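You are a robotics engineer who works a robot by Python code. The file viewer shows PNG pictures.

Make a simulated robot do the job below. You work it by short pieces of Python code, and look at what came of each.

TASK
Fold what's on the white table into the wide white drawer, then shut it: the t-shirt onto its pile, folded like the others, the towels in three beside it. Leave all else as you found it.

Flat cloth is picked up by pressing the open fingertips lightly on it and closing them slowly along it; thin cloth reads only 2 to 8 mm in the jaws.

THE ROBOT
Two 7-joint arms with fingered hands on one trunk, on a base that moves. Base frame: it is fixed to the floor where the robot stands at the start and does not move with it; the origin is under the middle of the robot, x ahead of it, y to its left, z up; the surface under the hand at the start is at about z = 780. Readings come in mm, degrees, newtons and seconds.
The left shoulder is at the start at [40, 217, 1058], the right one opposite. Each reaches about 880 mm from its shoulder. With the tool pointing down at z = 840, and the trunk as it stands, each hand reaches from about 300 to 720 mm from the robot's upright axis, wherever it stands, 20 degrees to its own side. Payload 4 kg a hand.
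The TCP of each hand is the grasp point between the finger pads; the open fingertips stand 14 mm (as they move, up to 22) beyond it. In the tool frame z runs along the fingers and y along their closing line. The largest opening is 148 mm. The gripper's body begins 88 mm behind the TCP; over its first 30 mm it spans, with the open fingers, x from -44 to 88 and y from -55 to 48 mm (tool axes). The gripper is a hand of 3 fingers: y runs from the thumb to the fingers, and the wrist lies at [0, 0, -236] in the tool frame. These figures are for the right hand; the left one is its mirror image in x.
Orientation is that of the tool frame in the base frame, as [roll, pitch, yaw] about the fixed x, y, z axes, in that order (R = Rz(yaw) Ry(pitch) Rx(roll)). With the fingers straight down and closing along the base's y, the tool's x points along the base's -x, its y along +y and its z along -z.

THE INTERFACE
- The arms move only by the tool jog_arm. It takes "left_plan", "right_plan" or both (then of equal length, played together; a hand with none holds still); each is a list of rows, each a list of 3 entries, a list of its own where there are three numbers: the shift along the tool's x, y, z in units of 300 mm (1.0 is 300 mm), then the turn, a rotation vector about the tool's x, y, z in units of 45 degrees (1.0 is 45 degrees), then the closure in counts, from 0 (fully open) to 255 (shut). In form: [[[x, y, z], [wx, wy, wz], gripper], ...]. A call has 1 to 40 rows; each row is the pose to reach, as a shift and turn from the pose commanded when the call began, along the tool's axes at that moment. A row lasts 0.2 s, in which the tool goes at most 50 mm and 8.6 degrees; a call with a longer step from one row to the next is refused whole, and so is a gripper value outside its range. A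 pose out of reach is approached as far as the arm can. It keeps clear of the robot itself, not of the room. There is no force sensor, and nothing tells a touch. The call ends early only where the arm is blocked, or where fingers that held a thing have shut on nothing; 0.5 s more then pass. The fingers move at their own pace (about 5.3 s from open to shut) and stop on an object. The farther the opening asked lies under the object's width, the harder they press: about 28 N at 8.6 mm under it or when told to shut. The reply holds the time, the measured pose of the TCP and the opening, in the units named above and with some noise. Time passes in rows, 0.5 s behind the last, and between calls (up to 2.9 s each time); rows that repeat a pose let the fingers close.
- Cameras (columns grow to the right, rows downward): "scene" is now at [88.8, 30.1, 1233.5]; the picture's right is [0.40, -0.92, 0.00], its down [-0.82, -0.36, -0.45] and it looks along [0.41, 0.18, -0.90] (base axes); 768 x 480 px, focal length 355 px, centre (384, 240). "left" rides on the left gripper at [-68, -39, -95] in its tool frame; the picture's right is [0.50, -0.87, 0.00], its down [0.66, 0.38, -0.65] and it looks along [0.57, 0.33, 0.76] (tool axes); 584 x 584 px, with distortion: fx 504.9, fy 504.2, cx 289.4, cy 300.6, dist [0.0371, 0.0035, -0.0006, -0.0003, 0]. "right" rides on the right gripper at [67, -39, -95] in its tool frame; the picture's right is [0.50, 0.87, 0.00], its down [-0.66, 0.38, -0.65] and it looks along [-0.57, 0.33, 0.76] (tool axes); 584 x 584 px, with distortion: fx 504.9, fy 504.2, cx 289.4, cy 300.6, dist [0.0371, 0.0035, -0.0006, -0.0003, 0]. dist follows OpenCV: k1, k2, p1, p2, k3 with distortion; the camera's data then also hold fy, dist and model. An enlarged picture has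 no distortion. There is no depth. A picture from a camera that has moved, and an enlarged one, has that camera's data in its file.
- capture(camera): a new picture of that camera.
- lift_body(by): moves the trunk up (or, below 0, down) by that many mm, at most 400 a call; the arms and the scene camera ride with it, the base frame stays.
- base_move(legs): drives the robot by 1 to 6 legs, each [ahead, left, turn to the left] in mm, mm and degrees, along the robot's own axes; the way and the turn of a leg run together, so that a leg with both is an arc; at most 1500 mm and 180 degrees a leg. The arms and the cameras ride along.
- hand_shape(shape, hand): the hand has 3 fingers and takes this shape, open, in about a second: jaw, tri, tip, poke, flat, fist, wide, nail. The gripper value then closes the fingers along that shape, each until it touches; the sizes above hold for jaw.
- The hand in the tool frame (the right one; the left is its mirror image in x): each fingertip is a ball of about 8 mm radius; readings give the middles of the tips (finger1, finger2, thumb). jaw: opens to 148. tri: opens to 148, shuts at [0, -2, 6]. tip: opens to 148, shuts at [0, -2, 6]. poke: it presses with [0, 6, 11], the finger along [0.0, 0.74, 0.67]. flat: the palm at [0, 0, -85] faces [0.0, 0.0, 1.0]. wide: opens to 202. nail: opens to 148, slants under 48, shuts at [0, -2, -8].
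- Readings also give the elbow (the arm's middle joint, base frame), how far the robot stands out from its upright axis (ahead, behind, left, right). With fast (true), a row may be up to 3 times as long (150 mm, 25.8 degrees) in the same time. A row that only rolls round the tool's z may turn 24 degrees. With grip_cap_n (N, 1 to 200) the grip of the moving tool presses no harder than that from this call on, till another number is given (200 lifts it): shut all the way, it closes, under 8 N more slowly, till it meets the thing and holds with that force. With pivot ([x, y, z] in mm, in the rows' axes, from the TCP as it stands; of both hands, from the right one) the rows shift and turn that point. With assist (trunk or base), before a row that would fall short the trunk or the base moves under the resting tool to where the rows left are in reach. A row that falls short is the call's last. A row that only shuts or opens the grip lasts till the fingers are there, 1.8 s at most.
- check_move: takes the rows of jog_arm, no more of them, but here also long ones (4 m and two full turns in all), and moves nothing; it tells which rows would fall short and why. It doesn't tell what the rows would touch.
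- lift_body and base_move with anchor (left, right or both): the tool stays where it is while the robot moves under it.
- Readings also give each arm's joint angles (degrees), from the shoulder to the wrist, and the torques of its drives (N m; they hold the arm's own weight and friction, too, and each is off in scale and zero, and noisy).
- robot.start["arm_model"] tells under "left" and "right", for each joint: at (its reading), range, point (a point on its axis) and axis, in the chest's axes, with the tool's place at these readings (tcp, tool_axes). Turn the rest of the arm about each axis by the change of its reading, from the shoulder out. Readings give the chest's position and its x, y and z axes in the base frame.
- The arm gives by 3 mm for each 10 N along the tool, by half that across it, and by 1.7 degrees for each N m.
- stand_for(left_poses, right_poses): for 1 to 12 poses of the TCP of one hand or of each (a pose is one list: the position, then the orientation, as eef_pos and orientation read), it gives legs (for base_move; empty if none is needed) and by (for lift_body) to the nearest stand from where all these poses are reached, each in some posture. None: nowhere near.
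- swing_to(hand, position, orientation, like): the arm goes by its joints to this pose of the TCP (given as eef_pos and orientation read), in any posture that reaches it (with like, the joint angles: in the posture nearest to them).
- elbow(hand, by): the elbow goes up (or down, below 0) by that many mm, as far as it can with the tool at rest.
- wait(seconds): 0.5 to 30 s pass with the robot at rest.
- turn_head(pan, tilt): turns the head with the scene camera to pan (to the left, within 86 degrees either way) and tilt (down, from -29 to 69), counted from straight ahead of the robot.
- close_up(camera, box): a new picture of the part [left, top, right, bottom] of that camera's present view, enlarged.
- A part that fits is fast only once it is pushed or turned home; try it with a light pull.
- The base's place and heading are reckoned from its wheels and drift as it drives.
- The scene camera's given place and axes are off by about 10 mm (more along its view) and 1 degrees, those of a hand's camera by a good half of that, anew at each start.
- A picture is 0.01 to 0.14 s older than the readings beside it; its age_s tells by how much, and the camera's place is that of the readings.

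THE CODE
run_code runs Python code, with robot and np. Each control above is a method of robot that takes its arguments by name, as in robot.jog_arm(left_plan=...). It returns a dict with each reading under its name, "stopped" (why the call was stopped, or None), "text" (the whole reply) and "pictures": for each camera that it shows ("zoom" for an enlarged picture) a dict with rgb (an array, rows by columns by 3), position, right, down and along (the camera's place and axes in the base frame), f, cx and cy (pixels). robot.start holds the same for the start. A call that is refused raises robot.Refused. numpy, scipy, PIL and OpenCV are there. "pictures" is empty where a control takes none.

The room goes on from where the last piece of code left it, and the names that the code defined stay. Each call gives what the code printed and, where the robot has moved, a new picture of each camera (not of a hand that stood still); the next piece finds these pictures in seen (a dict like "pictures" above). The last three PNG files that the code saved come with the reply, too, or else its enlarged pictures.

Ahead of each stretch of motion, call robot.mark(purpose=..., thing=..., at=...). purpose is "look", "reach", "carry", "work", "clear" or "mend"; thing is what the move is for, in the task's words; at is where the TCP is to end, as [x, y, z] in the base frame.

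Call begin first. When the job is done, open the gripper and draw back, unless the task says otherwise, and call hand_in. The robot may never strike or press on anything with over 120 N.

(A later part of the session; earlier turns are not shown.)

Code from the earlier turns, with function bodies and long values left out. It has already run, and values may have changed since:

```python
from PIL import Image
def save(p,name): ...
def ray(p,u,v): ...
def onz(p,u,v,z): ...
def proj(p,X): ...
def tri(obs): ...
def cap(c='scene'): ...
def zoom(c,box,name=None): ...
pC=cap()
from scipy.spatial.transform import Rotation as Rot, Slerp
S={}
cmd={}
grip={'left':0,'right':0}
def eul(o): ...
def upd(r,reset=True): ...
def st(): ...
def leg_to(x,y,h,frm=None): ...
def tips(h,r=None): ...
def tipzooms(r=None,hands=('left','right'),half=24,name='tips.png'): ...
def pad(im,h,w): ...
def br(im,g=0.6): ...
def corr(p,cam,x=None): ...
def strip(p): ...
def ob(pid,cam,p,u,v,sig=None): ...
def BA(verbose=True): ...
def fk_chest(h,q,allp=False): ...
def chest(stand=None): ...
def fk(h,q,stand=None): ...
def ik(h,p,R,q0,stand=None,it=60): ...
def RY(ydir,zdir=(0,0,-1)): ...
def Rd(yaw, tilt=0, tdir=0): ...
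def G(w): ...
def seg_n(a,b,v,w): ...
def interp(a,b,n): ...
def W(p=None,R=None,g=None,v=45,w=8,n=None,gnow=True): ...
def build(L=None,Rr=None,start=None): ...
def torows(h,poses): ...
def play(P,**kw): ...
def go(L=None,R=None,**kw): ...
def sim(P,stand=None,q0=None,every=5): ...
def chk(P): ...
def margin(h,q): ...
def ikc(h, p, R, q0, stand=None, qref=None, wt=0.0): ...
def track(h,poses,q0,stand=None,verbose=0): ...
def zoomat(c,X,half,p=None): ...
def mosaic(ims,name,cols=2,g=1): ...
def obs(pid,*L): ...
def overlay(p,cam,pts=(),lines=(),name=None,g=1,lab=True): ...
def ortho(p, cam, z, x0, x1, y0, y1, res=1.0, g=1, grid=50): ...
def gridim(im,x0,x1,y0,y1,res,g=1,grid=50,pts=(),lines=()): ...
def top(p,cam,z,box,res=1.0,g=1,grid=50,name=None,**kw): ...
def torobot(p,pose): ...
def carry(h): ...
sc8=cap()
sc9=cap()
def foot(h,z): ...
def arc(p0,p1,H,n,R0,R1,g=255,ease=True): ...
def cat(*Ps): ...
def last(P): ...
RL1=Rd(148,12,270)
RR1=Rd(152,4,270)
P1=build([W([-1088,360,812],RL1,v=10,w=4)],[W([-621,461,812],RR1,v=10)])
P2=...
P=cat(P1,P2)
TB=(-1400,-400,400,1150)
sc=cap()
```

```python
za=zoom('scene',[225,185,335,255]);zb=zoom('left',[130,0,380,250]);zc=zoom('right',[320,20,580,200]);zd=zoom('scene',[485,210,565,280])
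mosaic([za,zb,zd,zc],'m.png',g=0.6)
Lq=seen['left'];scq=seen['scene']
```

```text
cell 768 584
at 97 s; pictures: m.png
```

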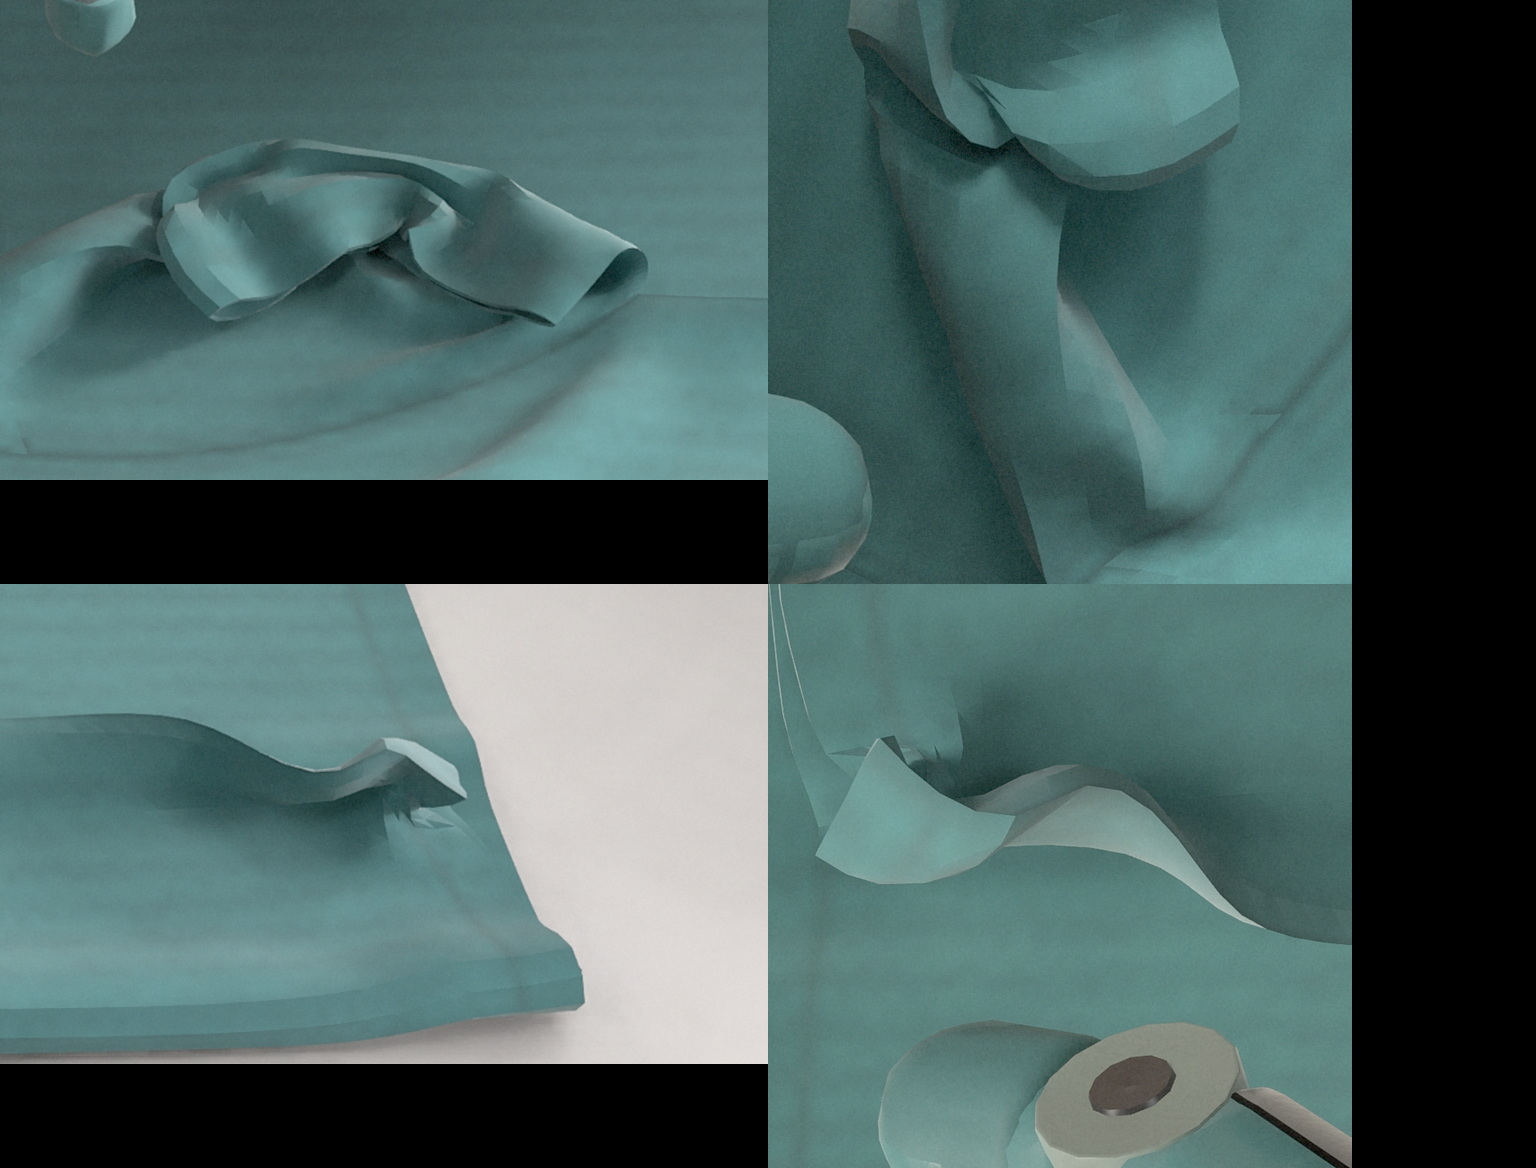

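```python
A_=corr(za,'scene');B_=corr(zb,'left')
print('tip',tri([(A_,212,318),(B_,470,135)]))
print('kink',tri([(A_,180,205),(B_,232,112)]))
print('edge',tri([(A_,160,228),(B_,250,140)]))
print('hem corner',tri([(corr(zd,'scene'),466,797-584),(corr(zc,'right'),815-768,855-584)]),tri([(corr(zd,'scene'),458,770-584),(corr(zc,'right'),878-768,739-584)]))
print('ridge',tri([(corr(scq,'scene'),197,240),(corr(Lq,'left'),252,255)]))
print('corner',tri([(corr(scq,'scene'),164,274),(corr(Lq,'left'),324,341)]),tri([(corr(scq,'scene'),158,255),(corr(Lq,'left'),237,337)]))
```

```text
tip (array([-1104.2,   634.6,   796. ]), [2.1, 2.1])
kink (array([-1120.4,   671.9,   802.4]), [2.2, 2.2])
edge (array([-1124.9,   666.9,   798.3]), [3.1, 3.1])
hem corner (array([-592. ,  613.7,  792.5]), [4.1, 4.1]) (array([-602.7,  592.6,  817.8]), [3.4, 3.4])
ridge (array([-1208. ,   616.3,   792.8]), [1.1, 1.1])
corner (array([-1244.1,   544.6,   787.6]), [1.6, 1.6]) (array([-1276.2,   591.2,   781.9]), [0.7, 0.7])
at 97 s; pictures: none, as the robot has not moved
```

```python
a=torobot(corr(sc9,'scene'),(-865,58.1,89.8));c=torobot(corr(robot.start['pictures']['scene'],'scene'),(0.7,-0.4,-0.1));e=torobot(corr(pC,'scene'),(2,2,89.4))
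print(a['position'],c['position'],e['position'])
mosaic([sc9['rgb'][360:480,150:650],robot.start['pictures']['scene']['rgb'][220:480,230:730],pC['rgb'][340:480,60:360],sc8['rgb'][380:480,150:650]],'m.png',cols=1,g=0.6)
Image.open('m.png').resize((1000,2080)).save('m.png')
for u1,u2 in[((300,395),(400,247)),((478,395),(570,316)),((255,409),(355,244)),((527,410),(615,345))]:
    print(tri([(a,*u1),(c,*u2)]))
for z in(500,600,700,800,900):print(z,onz(a,300,395,z),onz(a,478,395,z),onz(a,587,478,z),'|',onz(e,197,391,z),onz(e,178,400,z),onz(e,130,465,z))
```

```text
[ 121.8   -1.6 1273.9] [  95.7   36.7 1239.5] [  40.5  -83.6 1252. ]
cell 500 260
(array([244.9,  86.9, 908. ]), [1.3, 1.3])
(array([254.8, -97.7, 879.1]), [1.5, 1.5])
(array([238.9, 137.5, 884.2]), [1.6, 1.6])
(array([ 239.9, -142.7,  883.9]), [3.7, 3.7])
500 [380.3 183.3 500. ] [ 380.4 -191.8  500. ] [ 234.2 -364.6  500. ] | [ 439.7 -179.7  500. ] [ 468.9 -157.8  500. ] [499.9 -42.5 500. ]
600 [346.9 159.4 600. ] [ 346.9 -167.2  600. ] [ 219.7 -317.7  600. ] | [ 386.6 -166.9  600. ] [ 411.9 -147.9  600. ] [438.8 -47.9 600. ]
700 [313.5 135.5 700. ] [ 313.5 -142.7  700. ] [ 205.2 -270.8  700. ] | [ 333.5 -154.2  700. ] [ 355.  -138.1  700. ] [377.7 -53.4 700. ]
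800 [280.1 111.6 800. ] [ 280.1 -118.1  800. ] [ 190.6 -223.9  800. ] | [ 280.4 -141.4  800. ] [ 298.  -128.2  800. ] [316.6 -58.9 800. ]
900 [246.7  87.7 900. ] [246.7 -93.5 900. ] [ 176.1 -177.   900. ] | [ 227.3 -128.6  900. ] [ 241.  -118.3  900. ] [255.5 -64.4 900. ]
at 97 s; pictures: none, as the robot has not moved
```

```python
robot.mark(purpose="reach",thing="t-shirt (far hem corner and sleeve)",at=[-1095,1020,830])
upd(robot.base_move(legs=[leg_to(-868,238,90)]))
sc10=cap()
upd(robot.lift_body(by=-40));st()
sc11=cap()
top(sc11,'scene',783,TB,name='t.png',g=0.7);
```

```text
t 100.7 | left_eef_pos [-1132.9, 823.8, 880.6] | left_orientation [179.9, -0.1, -119.7] | left_width 55.1
left_joint angles [116.8, 34.2, -122.8, 76.7, -93.5, 95.3, -114.5] | left_elbow [-1264.0, 575.0, 1157.0]
right_eef_pos [-573.5, 805.3, 869.3] | right_orientation [-179.8, 0.0, -119.9] | right_width 52.5
right_joint angles [102.0, 42.4, -95.5, 82.0, -119.9, 114.8, 121.2] | right_elbow [-422.0, 567.0, 1086.0]
robot x, y, heading [-863.6, 239.6, 89.9]
trunk travel left (down, up) [-197.0, 309.0]
head pan, tilt [0.1, 47.9]
at 101 s; pictures: scene, right, left, t.png
```

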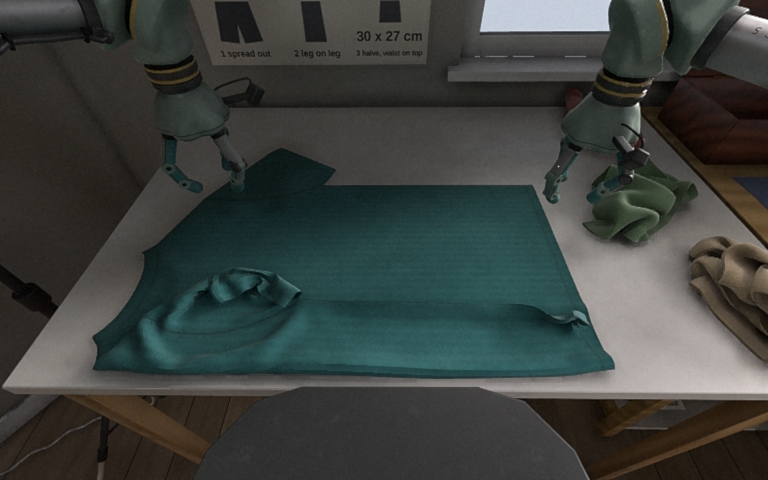

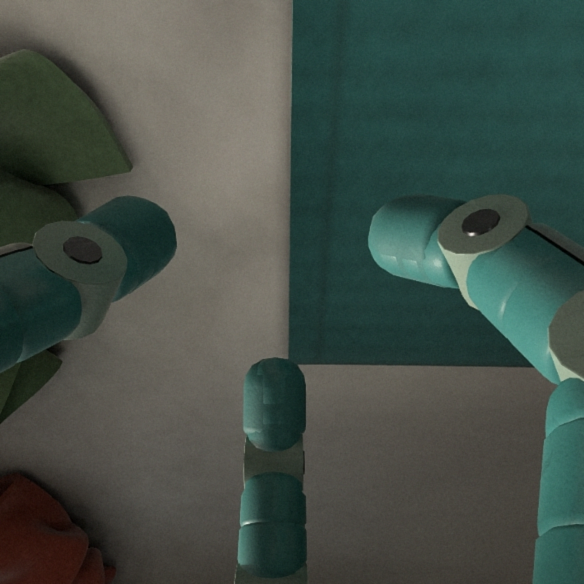

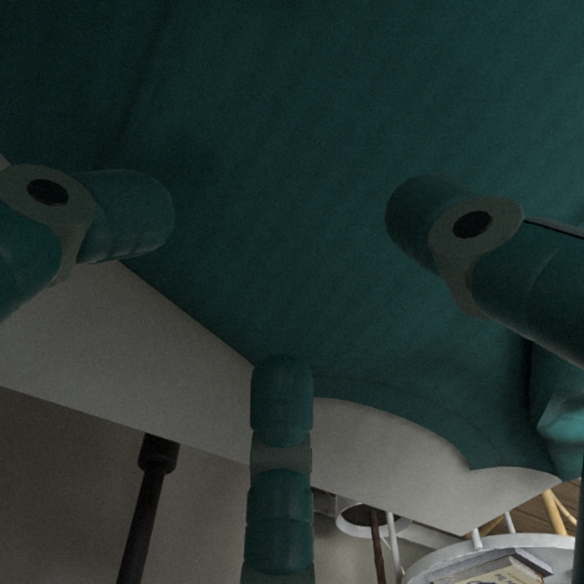

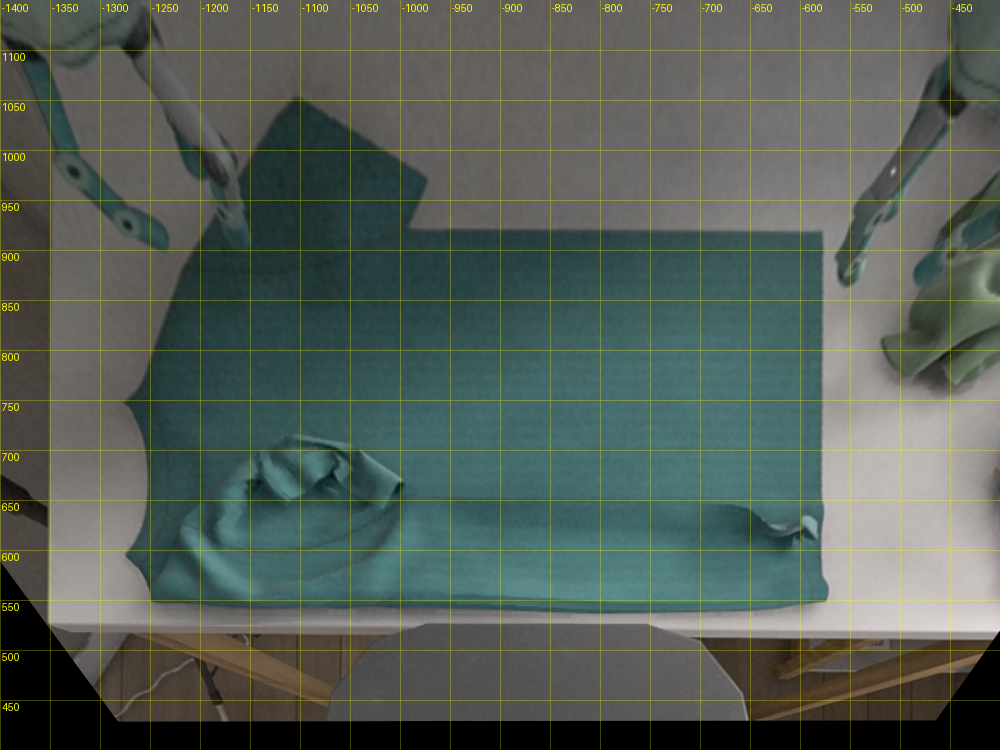

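```python
print(onz(corr(seen['right'],'right'),289,364,783),onz(corr(sc11,'scene'),532,185,783),onz(corr(sc11,'scene'),281,148,783),onz(corr(sc10,'scene'),*proj(corr(sc10,'scene'),[-1103,1054,783]),783))
def azv(a): return np.array([np.cos(np.radians(a)),np.sin(np.radians(a)),0.])
def pinch_pose(M,R,out,w,zc):
    # TCP so that the middle of the two working tips is at (M,zc); the third tip points to azimuth out
    z=R.as_matrix()[:,2];e=azv(out);e=e-z*(e@z);e/=np.linalg.norm(e);r=(w+17)/2
    return np.array([M[0],M[1],zc])+e*r/2-6*z
def closing(M,R,out,w0,zc,n=10,hold=True):
    rows=[]
    for k in range(1,n+1):
        w=w0*(1-k/n);p=pinch_pose(M,R,out,w,zc)
        if not hold: p=pinch_pose(M,R,out,w0,zc)
        rows.append((p,R,G(w)))
    return rows+[(rows[-1][0],R,255)]*2
ML=np.array([-1103,1054.])-40*azv(102)[:2];RL=Rd(158,27,95)
MR=np.array([-577,918.])-36*azv(45)[:2];RR=Rd(225,3,90)
pl=pinch_pose(ML,RL,98,44,787.5);pr=pinch_pose(MR,RR,45,42,787.5);print(pl,pr)
P=build([W(pl+[0,-8,30],RL,g=G(44),v=35)],[W(pr+[0,-3,30],RR,g=G(42),v=35)])
P2=cat(P,build([W(pl)],[W(pr)],start=last(P)))
sim(P2);chk(P2)
```

```text
[-578.5  918.9  783. ] [-578.4  917.5  783. ] [-1102.5  1051.3   783. ] [-1103.  1054.   783.]
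[-1096.5  1025.6   799.8] [-592.   902.6  794. ]
left 0 [-1129.3   843.2   875.5] [114, 33, -122, 73, -94, 93, -114] err 0 0 elbow [-1253.   585.  1148.]
left 5 [-1111.1   940.1   850.1] [106, 25, -118, 59, -98, 79, -107] err 0 0 elbow [-1210.   617.  1111.]
left 10 [-1096.5  1025.6   799.8] [94, 14, -114, 33, -98, 66, -109] err 0 0 elbow [-1139.   646.  1042.]
left worst 0.1 min margin 25
right 0 [-575.4  814.7  864.8] [102, 40, -97, 78, -119, 113, 113] err 0 0 elbow [-431.  576. 1084.]
right 5 [-584.6  861.9  842.1] [100, 33, -101, 66, -116, 106, 73] err 0 0 elbow [-468.  602. 1078.]
right 10 [-592.   902.6  794. ] [95, 26, -102, 51, -112, 99, 38] err 0 0 elbow [-509.  624. 1049.]
right worst 0.0 min margin 44
every row is in reach
left fingertips at the last pose, as now bent (base frame): [[-1102.0, 1060.0, 809.0], [-1126.0, 1009.0, 784.0], [-1064.0, 1017.0, 785.0]]
right fingertips at the last pose, as now bent (base frame): [[-583.0, 870.0, 786.0], [-625.0, 912.0, 788.0], [-568.0, 928.0, 789.0]]
at 101 s; pictures: scene
```

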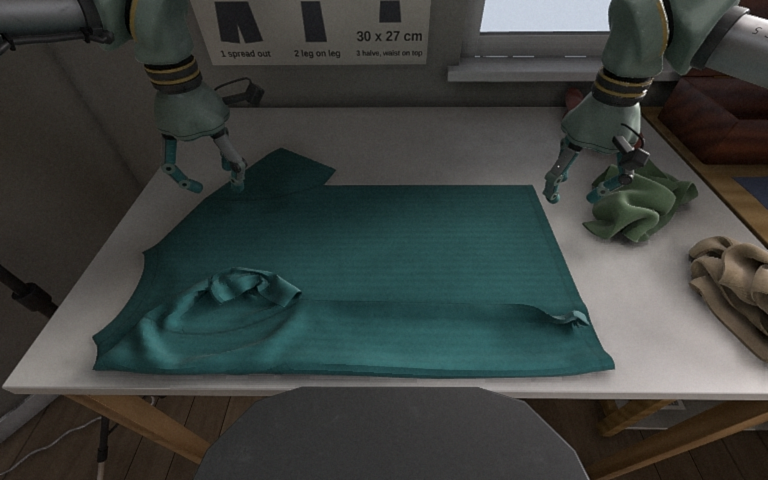

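```python
ML=np.array([-1102.5,1052.])-40*azv(102)[:2];RL=Rd(158,24,96)
MR=np.array([-578.5,918.])-36*azv(45)[:2];RR=Rd(225)
pl=pinch_pose(ML,RL,98,44,787.5);pr=pinch_pose(MR,RR,45,42,787.5)
robot.mark(purpose="reach",thing="t-shirt (far hem corner and sleeve)",at=pl.tolist())
go([W(pl+[0,-8,30],RL,g=G(44),v=35),W(pl+[0,0,8],v=14),W(pl,v=4)],[W(pr+[0,-3,30],RR,g=G(42),v=35),W(pr+[0,0,8],v=14),W(pr,v=4)])
print(S['left_fingertips'],S['right_fingertips'],tips('left'),tips('right'))
Lb=cap('left');Rb=cap('right')
play({'left':closing(ML,RL,98,44,787.0),'right':closing(MR,RR,45,42,787.5)})
print(S['left_fingertips'],S['right_fingertips'],tips('left'),tips('right'))
mosaic([Lb,Rb],'m.png',g=0.7)
```

```text
left: at [-1096.6  1026.7   802. ] err [-0.6  2.5  2.8] 0.3deg width 44.0 q [93.0, 9.0, -114.0, 22.0, -95.0, 72.0, -119.0]
right: at [-593.4  903.2  795.8] err [0.1 0.2 2.3] 0.2deg width 42.5 q [95.0, 24.0, -103.0, 45.0, -111.0, 103.0, 33.0]
[[-25.5, 14.3, 6.1], [24.4, 16.1, 5.5], [0.3, -29.7, 6.3]] [[24.5, 14.4, 5.2], [-24.9, 13.6, 6.6], [0.0, -28.9, 5.5]] [[-1100.4  1055.6   808.3]
 [-1121.   1013.4   791.4]
 [-1069.6  1019.2   790.4]] [[-586.3  875.7  790.6]
 [-620.6  911.2  789.3]
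 [-572.9  923.6  790.2]]
left: at [-1094.8  1015.7   794.2] err [-0.3  1.4 -0. ] 0.2deg width 10.4 q [95.0, 14.0, -115.0, 35.0, -98.0, 69.0, -109.0]
right: at [-600.6  896.1  794.1] err [0.4 0.6 0.6] 0.1deg width 11.1 q [95.0, 25.0, -103.0, 50.0, -111.0, 102.0, 37.0]
[[-5.6, 2.5, 1.9], [4.3, 3.2, 1.8], [-0.1, -6.5, 2.4]] [[8.4, 3.9, 2.8], [-6.5, 3.9, 3.7], [0.1, -7.2, 3.2]] [[-1095.1  1022.1   794.9]
 [-1099.5  1013.8   791.6]
 [-1088.9  1014.6   790.8]] [[-597.4  887.4  791.3]
 [-608.   898.   790.4]
 [-595.4  901.1  790.9]]
cell 584 584
at 107 s; pictures: scene, right, left, m.png
```

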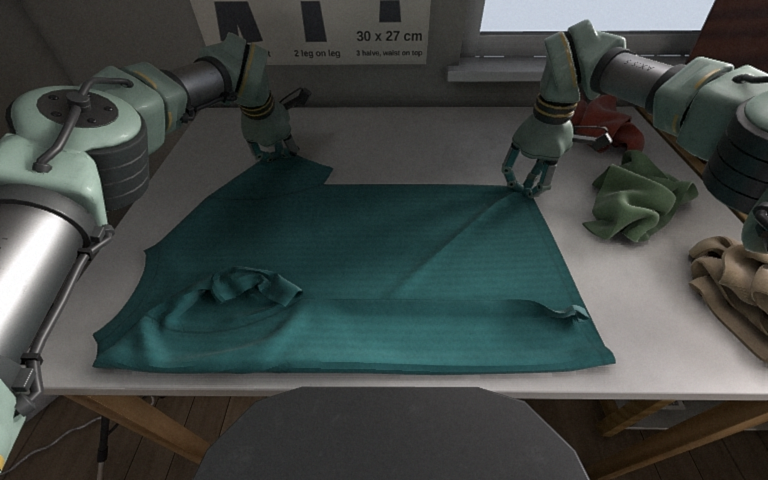

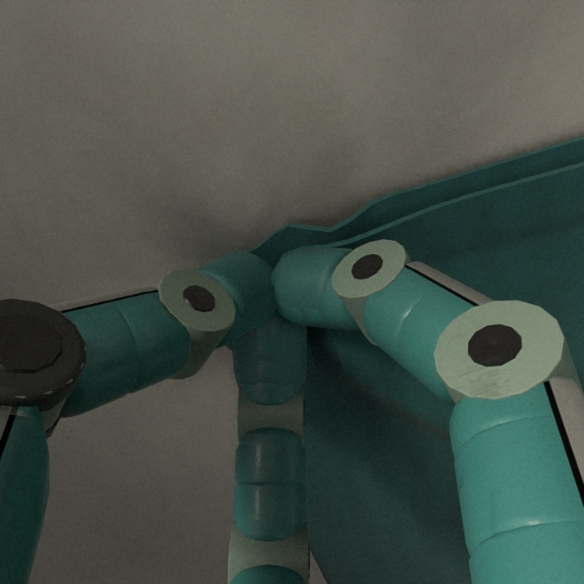

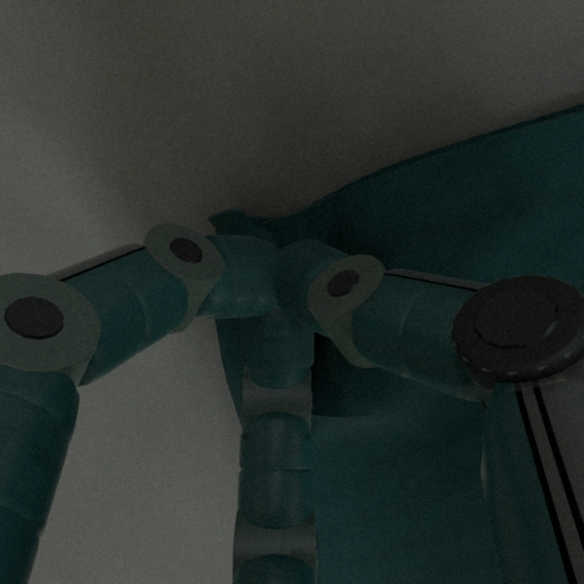

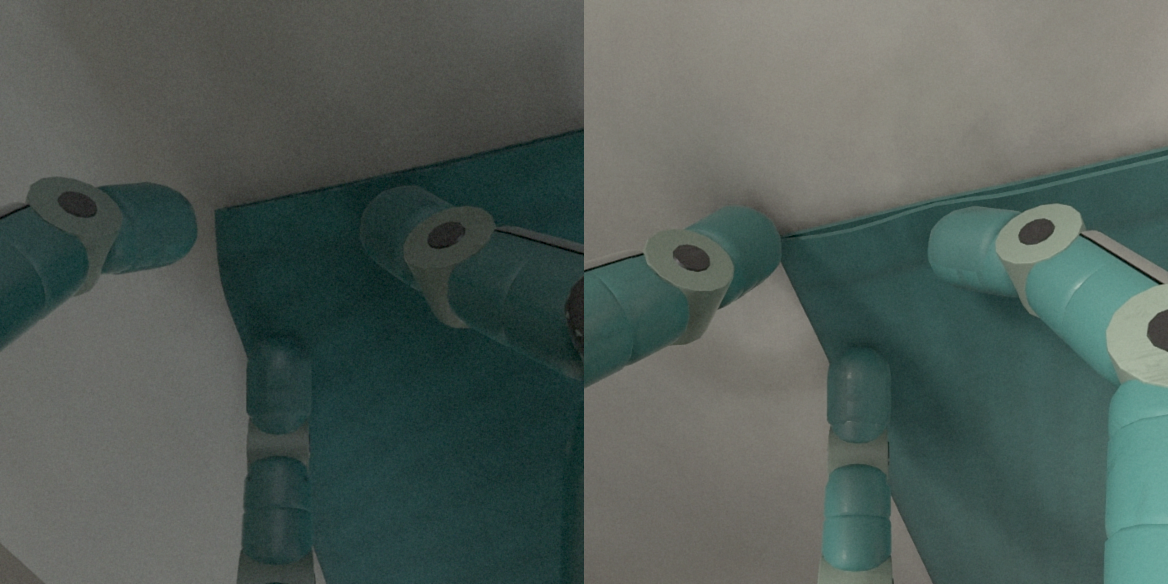

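```python
RL2=Rd(158,22,96);RR2=Rd(225,35,90)
P={'left':arc(cmd['left'][0],[-1097,652,822],135,18,RL,RL2),'right':arc(cmd['right'][0],[-602,772,810],48,18,RR,RR2)}
sim(P,every=6);r=chk(P)
```

```text
left 0 [-1094.6  1004.6   818.4] [98, 17, -116, 41, -99, 70, -106] err 0 0 elbow [-1157.   642.  1066.]
left 6 [-1095.4   886.4   930.9] [120, 33, -120, 84, -105, 79, -86] err 0 0 elbow [-1253.   572.  1176.]
left 12 [-1096.5   731.1   919.3] [130, 46, -122, 122, -114, 83, -64] err 0 0 elbow [-1323.   503.  1193.]
left 17 [-1097.   652.   822.] [122, 50, -127, 142, -134, 82, -42] err 0 0 elbow [-1341.   512.  1147.]
left worst 0.0 min margin 2
right 0 [-601.   892.2  802.3] [96, 27, -102, 54, -112, 100, 40] err 0 0 elbow [-505.  622. 1056.]
right 6 [-601.3  851.9  844.4] [100, 41, -99, 86, -120, 94, 62] err 0 0 elbow [-429.  577. 1077.]
right 12 [-601.8  799.   843.2] [100, 51, -98, 112, -133, 90, 82] err 0 0 elbow [-377.  532. 1066.]
right 17 [-602.  772.  810.] [94, 57, -100, 126, -152, 86, 96] err 0 0 elbow [-356.  510. 1038.]
right worst 0.0 min margin 12
every row is in reach
left fingertips at the last pose, as now bent (base frame): [[-1098.0, 659.0, 821.0], [-1102.0, 651.0, 818.0], [-1092.0, 651.0, 817.0]]
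right fingertips at the last pose, as now bent (base frame): [[-600.0, 767.0, 802.0], [-610.0, 776.0, 808.0], [-597.0, 778.0, 810.0]]
at 107 s; pictures: scene
```

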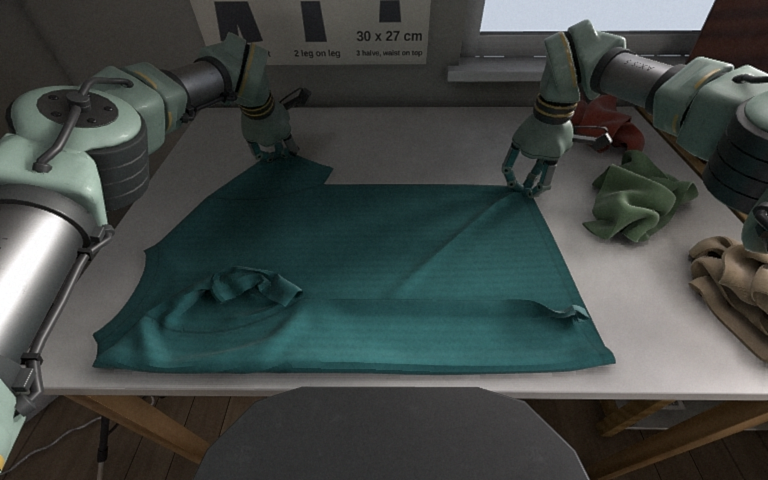

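```python
RL2=Rd(158,15,96)
P={'left':arc(cmd['left'][0],[-1097,652,824],135,18,RL,RL2),'right':arc(cmd['right'][0],[-602,772,810],48,18,RR,RR2)}
robot.mark(purpose="work",thing="t-shirt (fold the far side in)",at=[-1097,652,824])
play(P)
sc=cap();top(sc,'scene',788,TB,name='t.png',g=0.7);
```

```text
STOPPED: stopped in row 6 (left hand): the held thing left the tool; the commanded pose is now the measured one
left: at [-1095.8   936.    902. ] err [  1.2 284.   78. ] 6.5deg width 0.0 q [113.0, 27.0, -118.0, 68.0, -102.0, 78.0, -95.0]
right: at [-600.9  869.6  833.2] err [ 1.1 97.6 23.2] 25.3deg width 11.1 q [100.0, 37.0, -100.0, 77.0, -117.0, 96.0, 56.0]
t: 108.4
left_eef_pos: [-1095.8, 936.0, 902.0]
left_orientation: [169.6, 18.9, -113.5]
left_width: 0.0
left_shape: jaw
left_fingertips: [[-7.1, 4.2, 7.0], [6.3, 4.5, 5.7], [-0.1, -7.2, 5.3]]
left_joint angles: [113.3, 27.1, -118.5, 68.5, -101.8, 78.4, -95.2]
left_joint torques: [14.0, -2.08, 4.71, -3.43, -0.16, -0.1, -0.03]
left_elbow: [-1222.0, 600.1, 1149.0]
right_eef_pos: [-600.9, 869.6, 833.2]
right_orientation: [-172.9, 6.7, -44.6]
right_width: 11.1
right_shape: jaw
right_fingertips: [[8.4, 3.9, 2.8], [-6.5, 3.9, 3.7], [0.1, -7.2, 3.2]]
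right_joint angles: [99.7, 37.0, -99.9, 77.0, -117.3
STOPPED: stopped in row 6 (left hand): the held thing left the tool; the commanded pose is now the measured one
at 108 s; pictures: scene, right, left, t.png
```

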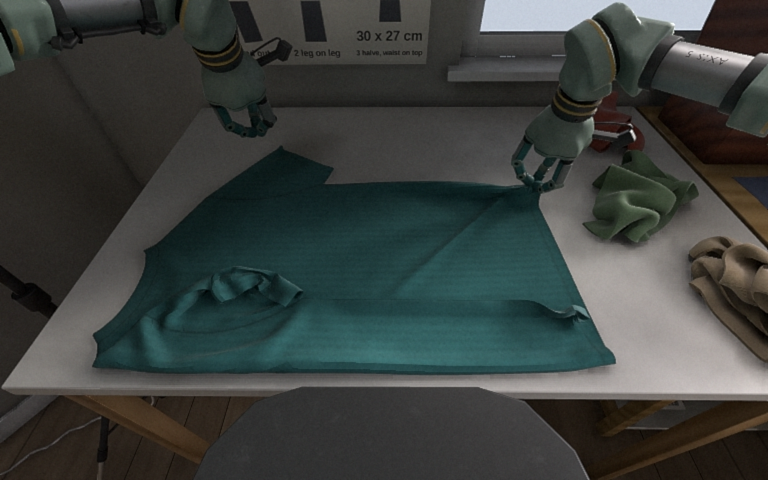

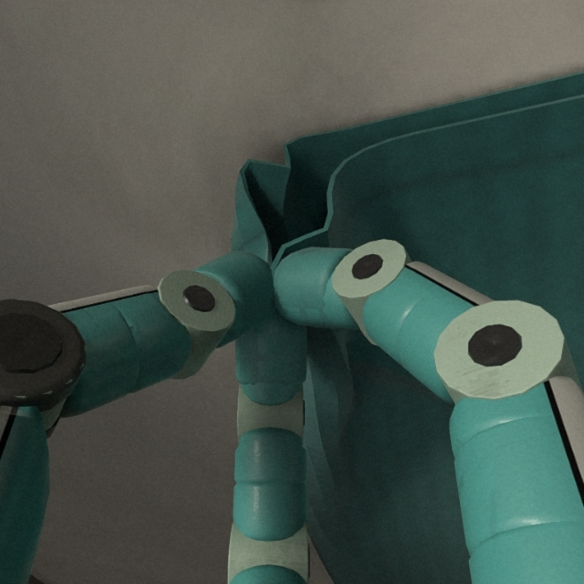

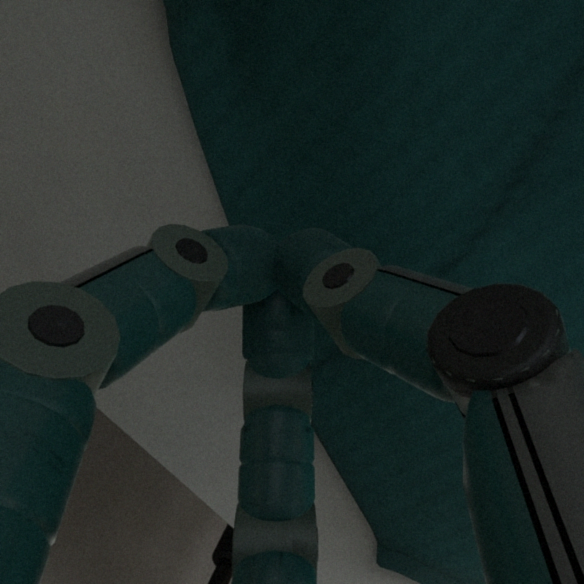

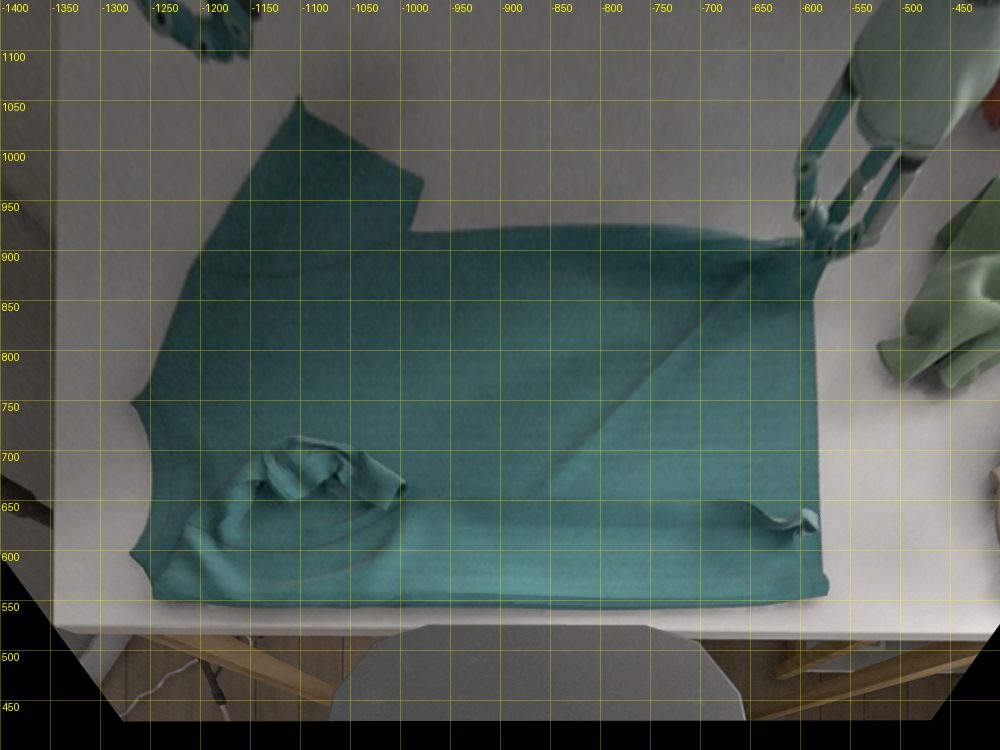

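```python
grip['left']=255
ML=np.array([-1102.5,1050.])-58*azv(102)[:2];RL=Rd(158,17,96);w0=62
pl=pinch_pose(ML,RL,98,w0,785.5);print(pl)
robot.mark(purpose="mend",thing="t-shirt (far sleeve)",at=pl.tolist())
P=build([W(pl+[0,-8,30],RL,g=G(w0),v=25,n=10),W(pl+[0,0,8],v=14),W(pl,v=4)])
r=chk(P)
if 'every row' in r['text']:
    play(P);print(S['left_fingertips'],tips('left'))
    Lb=cap('left')
    play({'left':closing(ML,RL,98,w0,785,n=13)});print(S['left_fingertips'],tips('left'))
    mosaic([Lb,cap('left')],'m.png',g=0.5)
```

```text
[-1092.9  1010.2   797. ]
left hand would fall short: row 11, 12, 13, 14 (row 11: the arm is stretched; short by 12.0 mm and 0.0 degrees; no clear posture reaches the last pose from here; it does with the base 100.0 mm ahead and 0.0 to the left; it does with the tool turned by [28.0, 11.0, 3.0] degrees about the base axes; with assist the robot looks for a place from which the rows are in reach)
left fingertips at the last pose, as now bent (base frame): [[-1094.0, 1020.0, 792.0], [-1099.0, 1008.0, 790.0], [-1087.0, 1009.0, 790.0]]
at 109 s; pictures: scene
```

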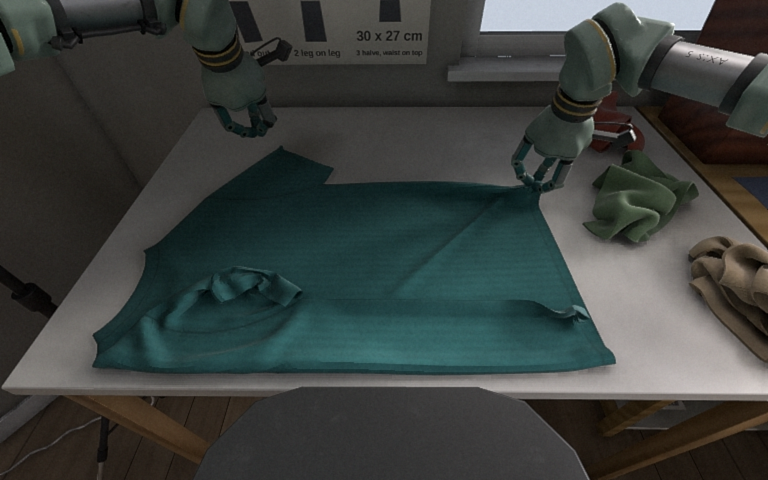

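```python
ML=np.array([-1102.5,1050.])-60*azv(102)[:2];RL=Rd(158,21,96);w0=62
pl=pinch_pose(ML,RL,98,w0,785.5);print(pl)
P=build([W(pl+[0,-8,30],RL,g=G(w0),v=25,n=10),W(pl+[0,0,8],v=14),W(pl,v=4)])
r=chk(P)
if 'every row' in r['text']:
    play(P);print(S['left_fingertips'],tips('left'))
    Lb=cap('left')
    play({'left':closing(ML,RL,98,w0,785,n=13)});print(S['left_fingertips'],tips('left'))
    mosaic([Lb,cap('left')],'m.png',g=0.5)
```

```text
[-1092.5  1007.4   798.2]
every row is in reach
left fingertips at the last pose, as now bent (base frame): [[-1094.0, 1017.0, 794.0], [-1099.0, 1006.0, 791.0], [-1086.0, 1007.0, 791.0]]
left: at [-1092.5  1008.5   802.7] err [-0.   1.1  4.5] 0.2deg width 62.9 q [96.0, 13.0, -115.0, 32.0, -96.0, 74.0, -113.0]
[[-34.2, 19.7, 6.0], [32.1, 20.1, 5.6], [0.3, -38.3, 4.8]] [[-1098.   1047.1   811.3]
 [-1123.5   989.5   790.7]
 [-1057.4   996.9   791.6]]
left: at [-1089.    993.8   797.8] err [1.4 0.7 5.7] 0.4deg width 0.0 q [98.0, 18.0, -116.0, 44.0, -99.0, 71.0, -104.0]
[[-5.1, 5.4, 6.5], [4.0, 5.9, 6.1], [0.6, -10.0, 6.7]] [[-1092.3  1002.4   794.3]
 [-1096.2   994.6   791.8]
 [-1080.2   992.3   789.7]]
cell 584 584
at 116 s; pictures: scene, left, m.png
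```

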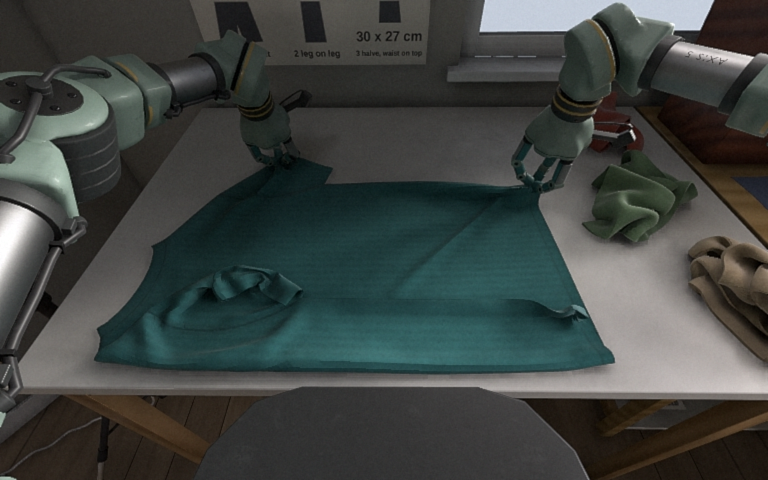

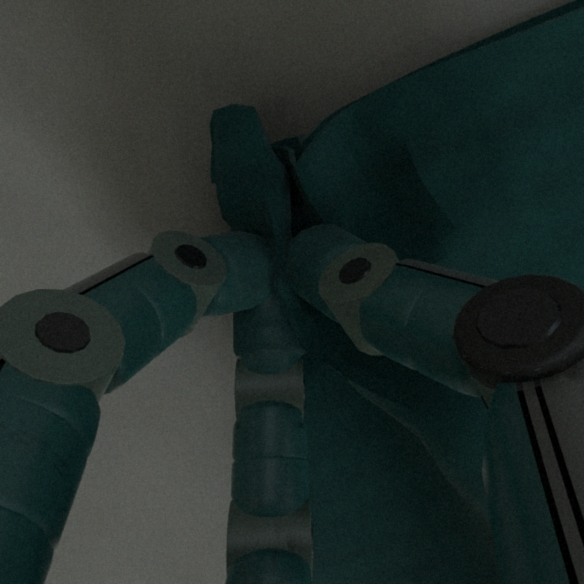

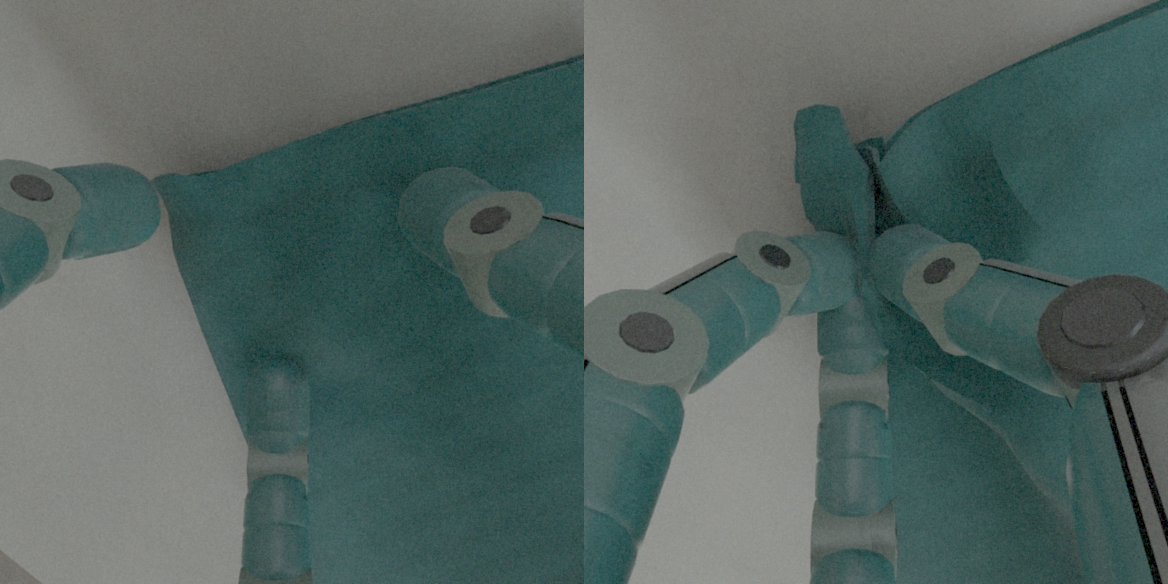

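```python
robot.mark(purpose="work",thing="t-shirt (fold the far side in)",at=[-1097,670,824])
go([W([-1091,985,812],v=6),W([-1092,960,850],v=12)])
print(S['left_fingertips'])
zoom('scene',[180,60,380,220],'z1.png');
```

```text
left: at [-1091.7   960.1   849.7] err [ 0.3  0.1 -0.3] 0.1deg width 0.0 q [106.0, 24.0, -118.0, 61.0, -102.0, 74.0, -97.0]
[[-5.1, 5.4, 6.5], [4.0, 5.9, 6.1], [0.6, -10.0, 6.7]]
at 119 s; pictures: scene, left, z1.png
```

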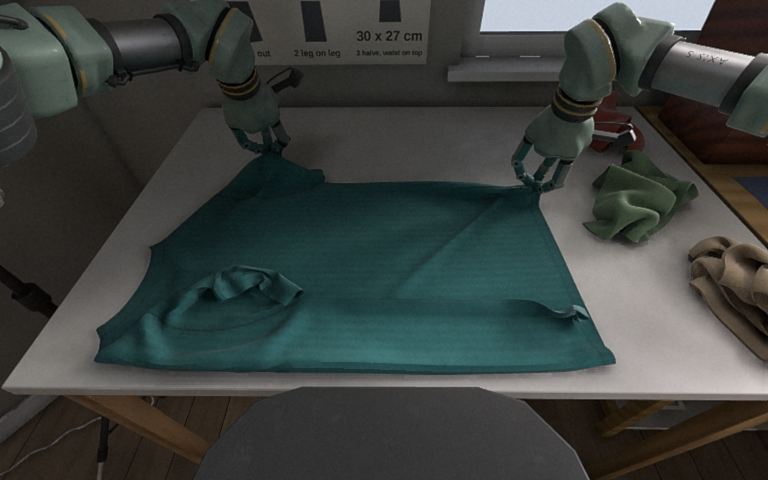

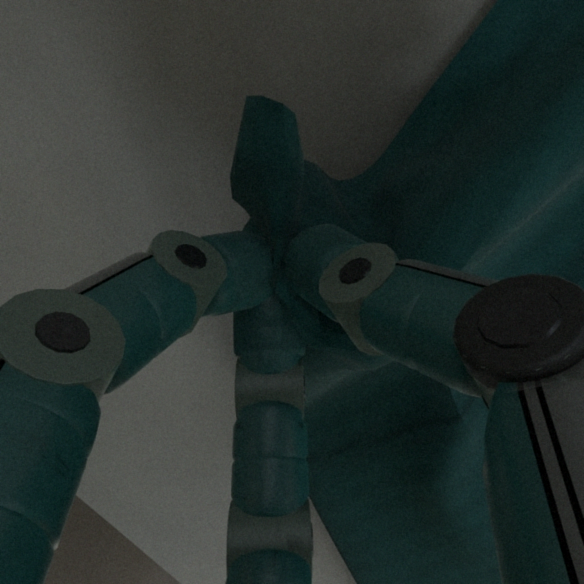

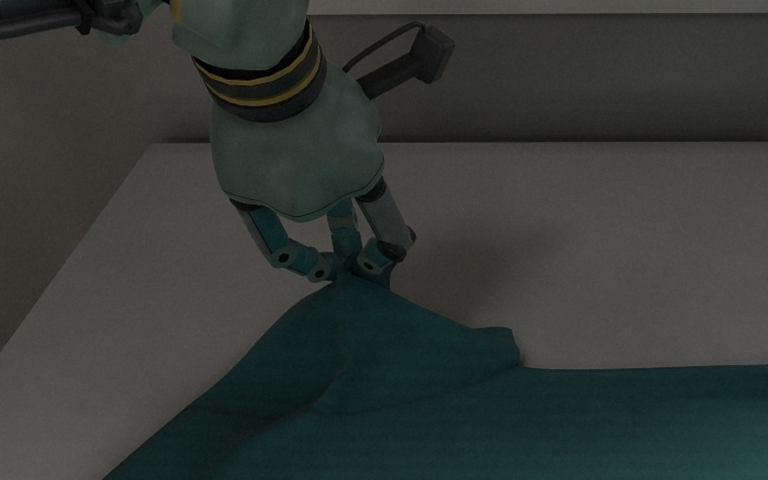

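```python
def spline(pts,n,R0,R1,g=255):
    from scipy.interpolate import CubicSpline
    pts=np.array(pts,float);s=np.r_[0,np.cumsum(np.linalg.norm(np.diff(pts,axis=0),axis=1))];s/=s[-1]
    cs=CubicSpline(s,pts,bc_type='natural');sl=Slerp([0,1],Rot.concatenate([R0,R1]));out=[]
    for k in range(1,n+1):
        t=k/n;e=0.5*t+0.5*(1-np.cos(np.pi*t))/2;out.append((cs(e),sl(min(1,e)),g))
    return out
grip['right']=255
P={'left':spline([cmd['left'][0],[-1093,905,905],[-1094,830,925],[-1094,740,895],[-1094,682,826]],18,cmd['left'][1],RL2),
   'right':spline([cmd['right'][0],[-601,852,843],[-601.5,828,846],[-602,795,835],[-602,772,810]],18,cmd['right'][1],RR2)}
play(P)
sc=cap();top(sc,'scene',788,TB,name='t.png',g=0.7);
```

```text
left: at [-1094.1   681.6   825.4] err [-0.1 -0.4 -0.6] 0.1deg width 0.0 q [120.0, 48.0, -124.0, 131.0, -120.0, 81.0, -54.0]
right: at [-602.7  772.6  810. ] err [-0.7  0.6  0. ] 0.2deg width 11.1 q [93.0, 57.0, -99.0, 126.0, -152.0, 87.0, 96.0]
at 123 s; pictures: scene, right, left, t.png
```

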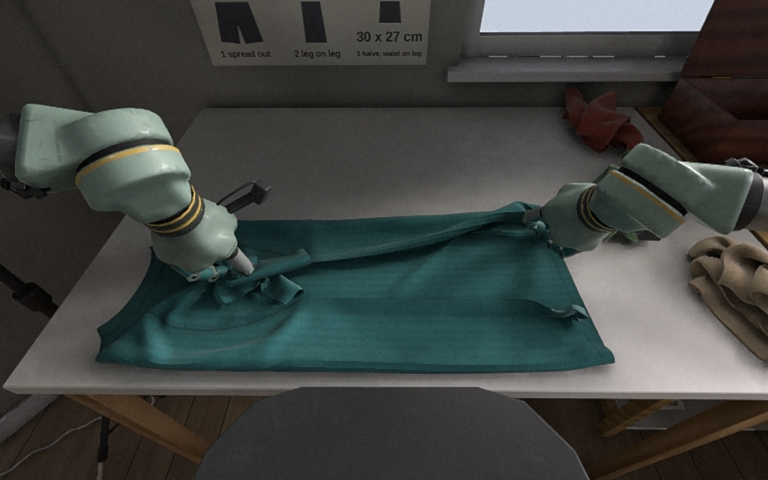

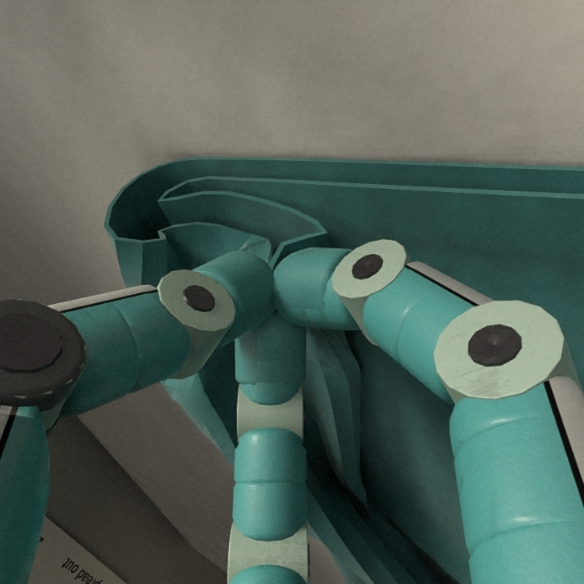

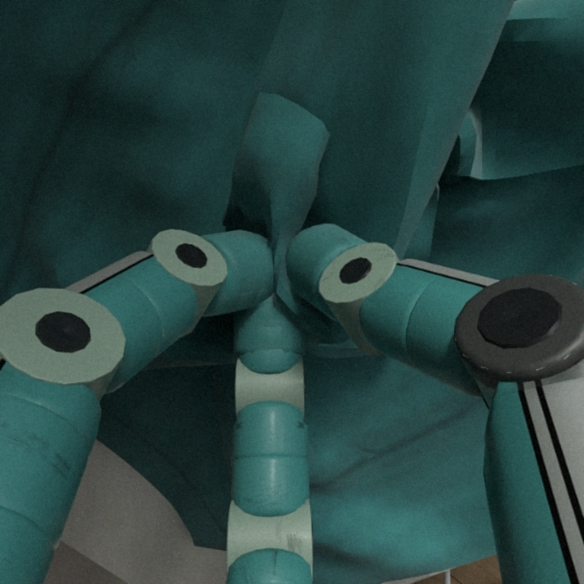

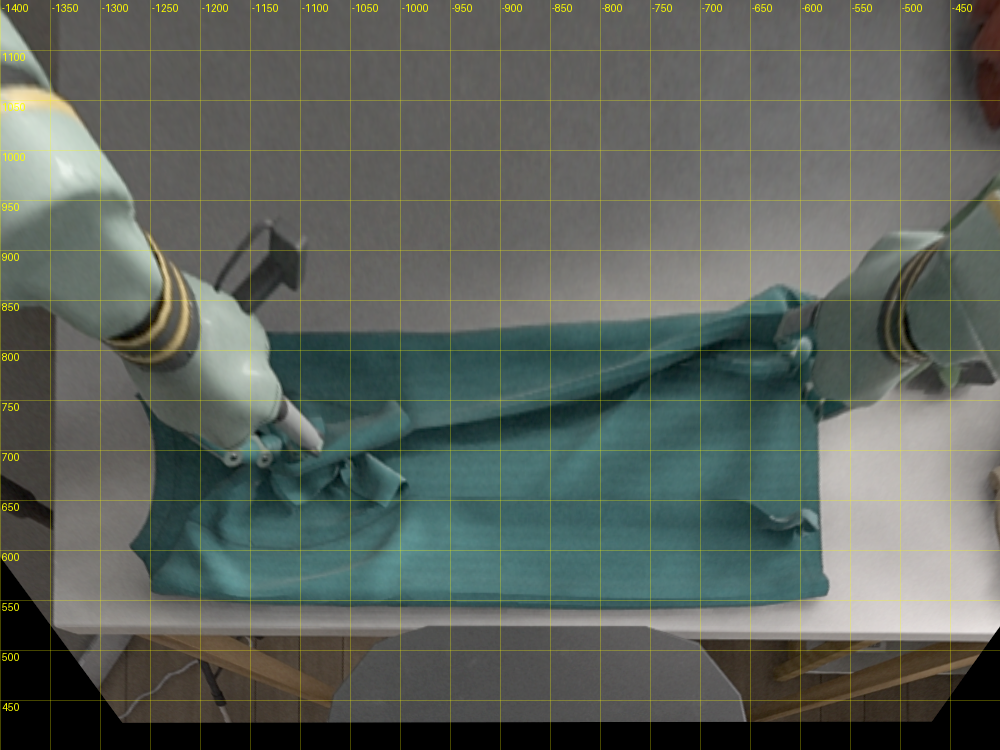

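```python
robot.mark(purpose="work",thing="t-shirt (fold the far side in)",at=[-598,736,810])
go(None,[W([-599,755,815],Rd(225,33,90),v=8),W([-596,736,809],Rd(225,30,90),v=8)])
sc=cap();top(sc,'scene',790,TB,name='t.png',g=0.7);zoom('scene',[400,170,640,320],'z1.png');
```

```text
right: at [-596.3  736.8  809.2] err [-0.3  0.8  0.2] 0.3deg width 11.1 q [94.0, 60.0, -98.0, 130.0, -148.0, 90.0, 94.0]
at 125 s; pictures: scene, right, t.png, z1.png
```

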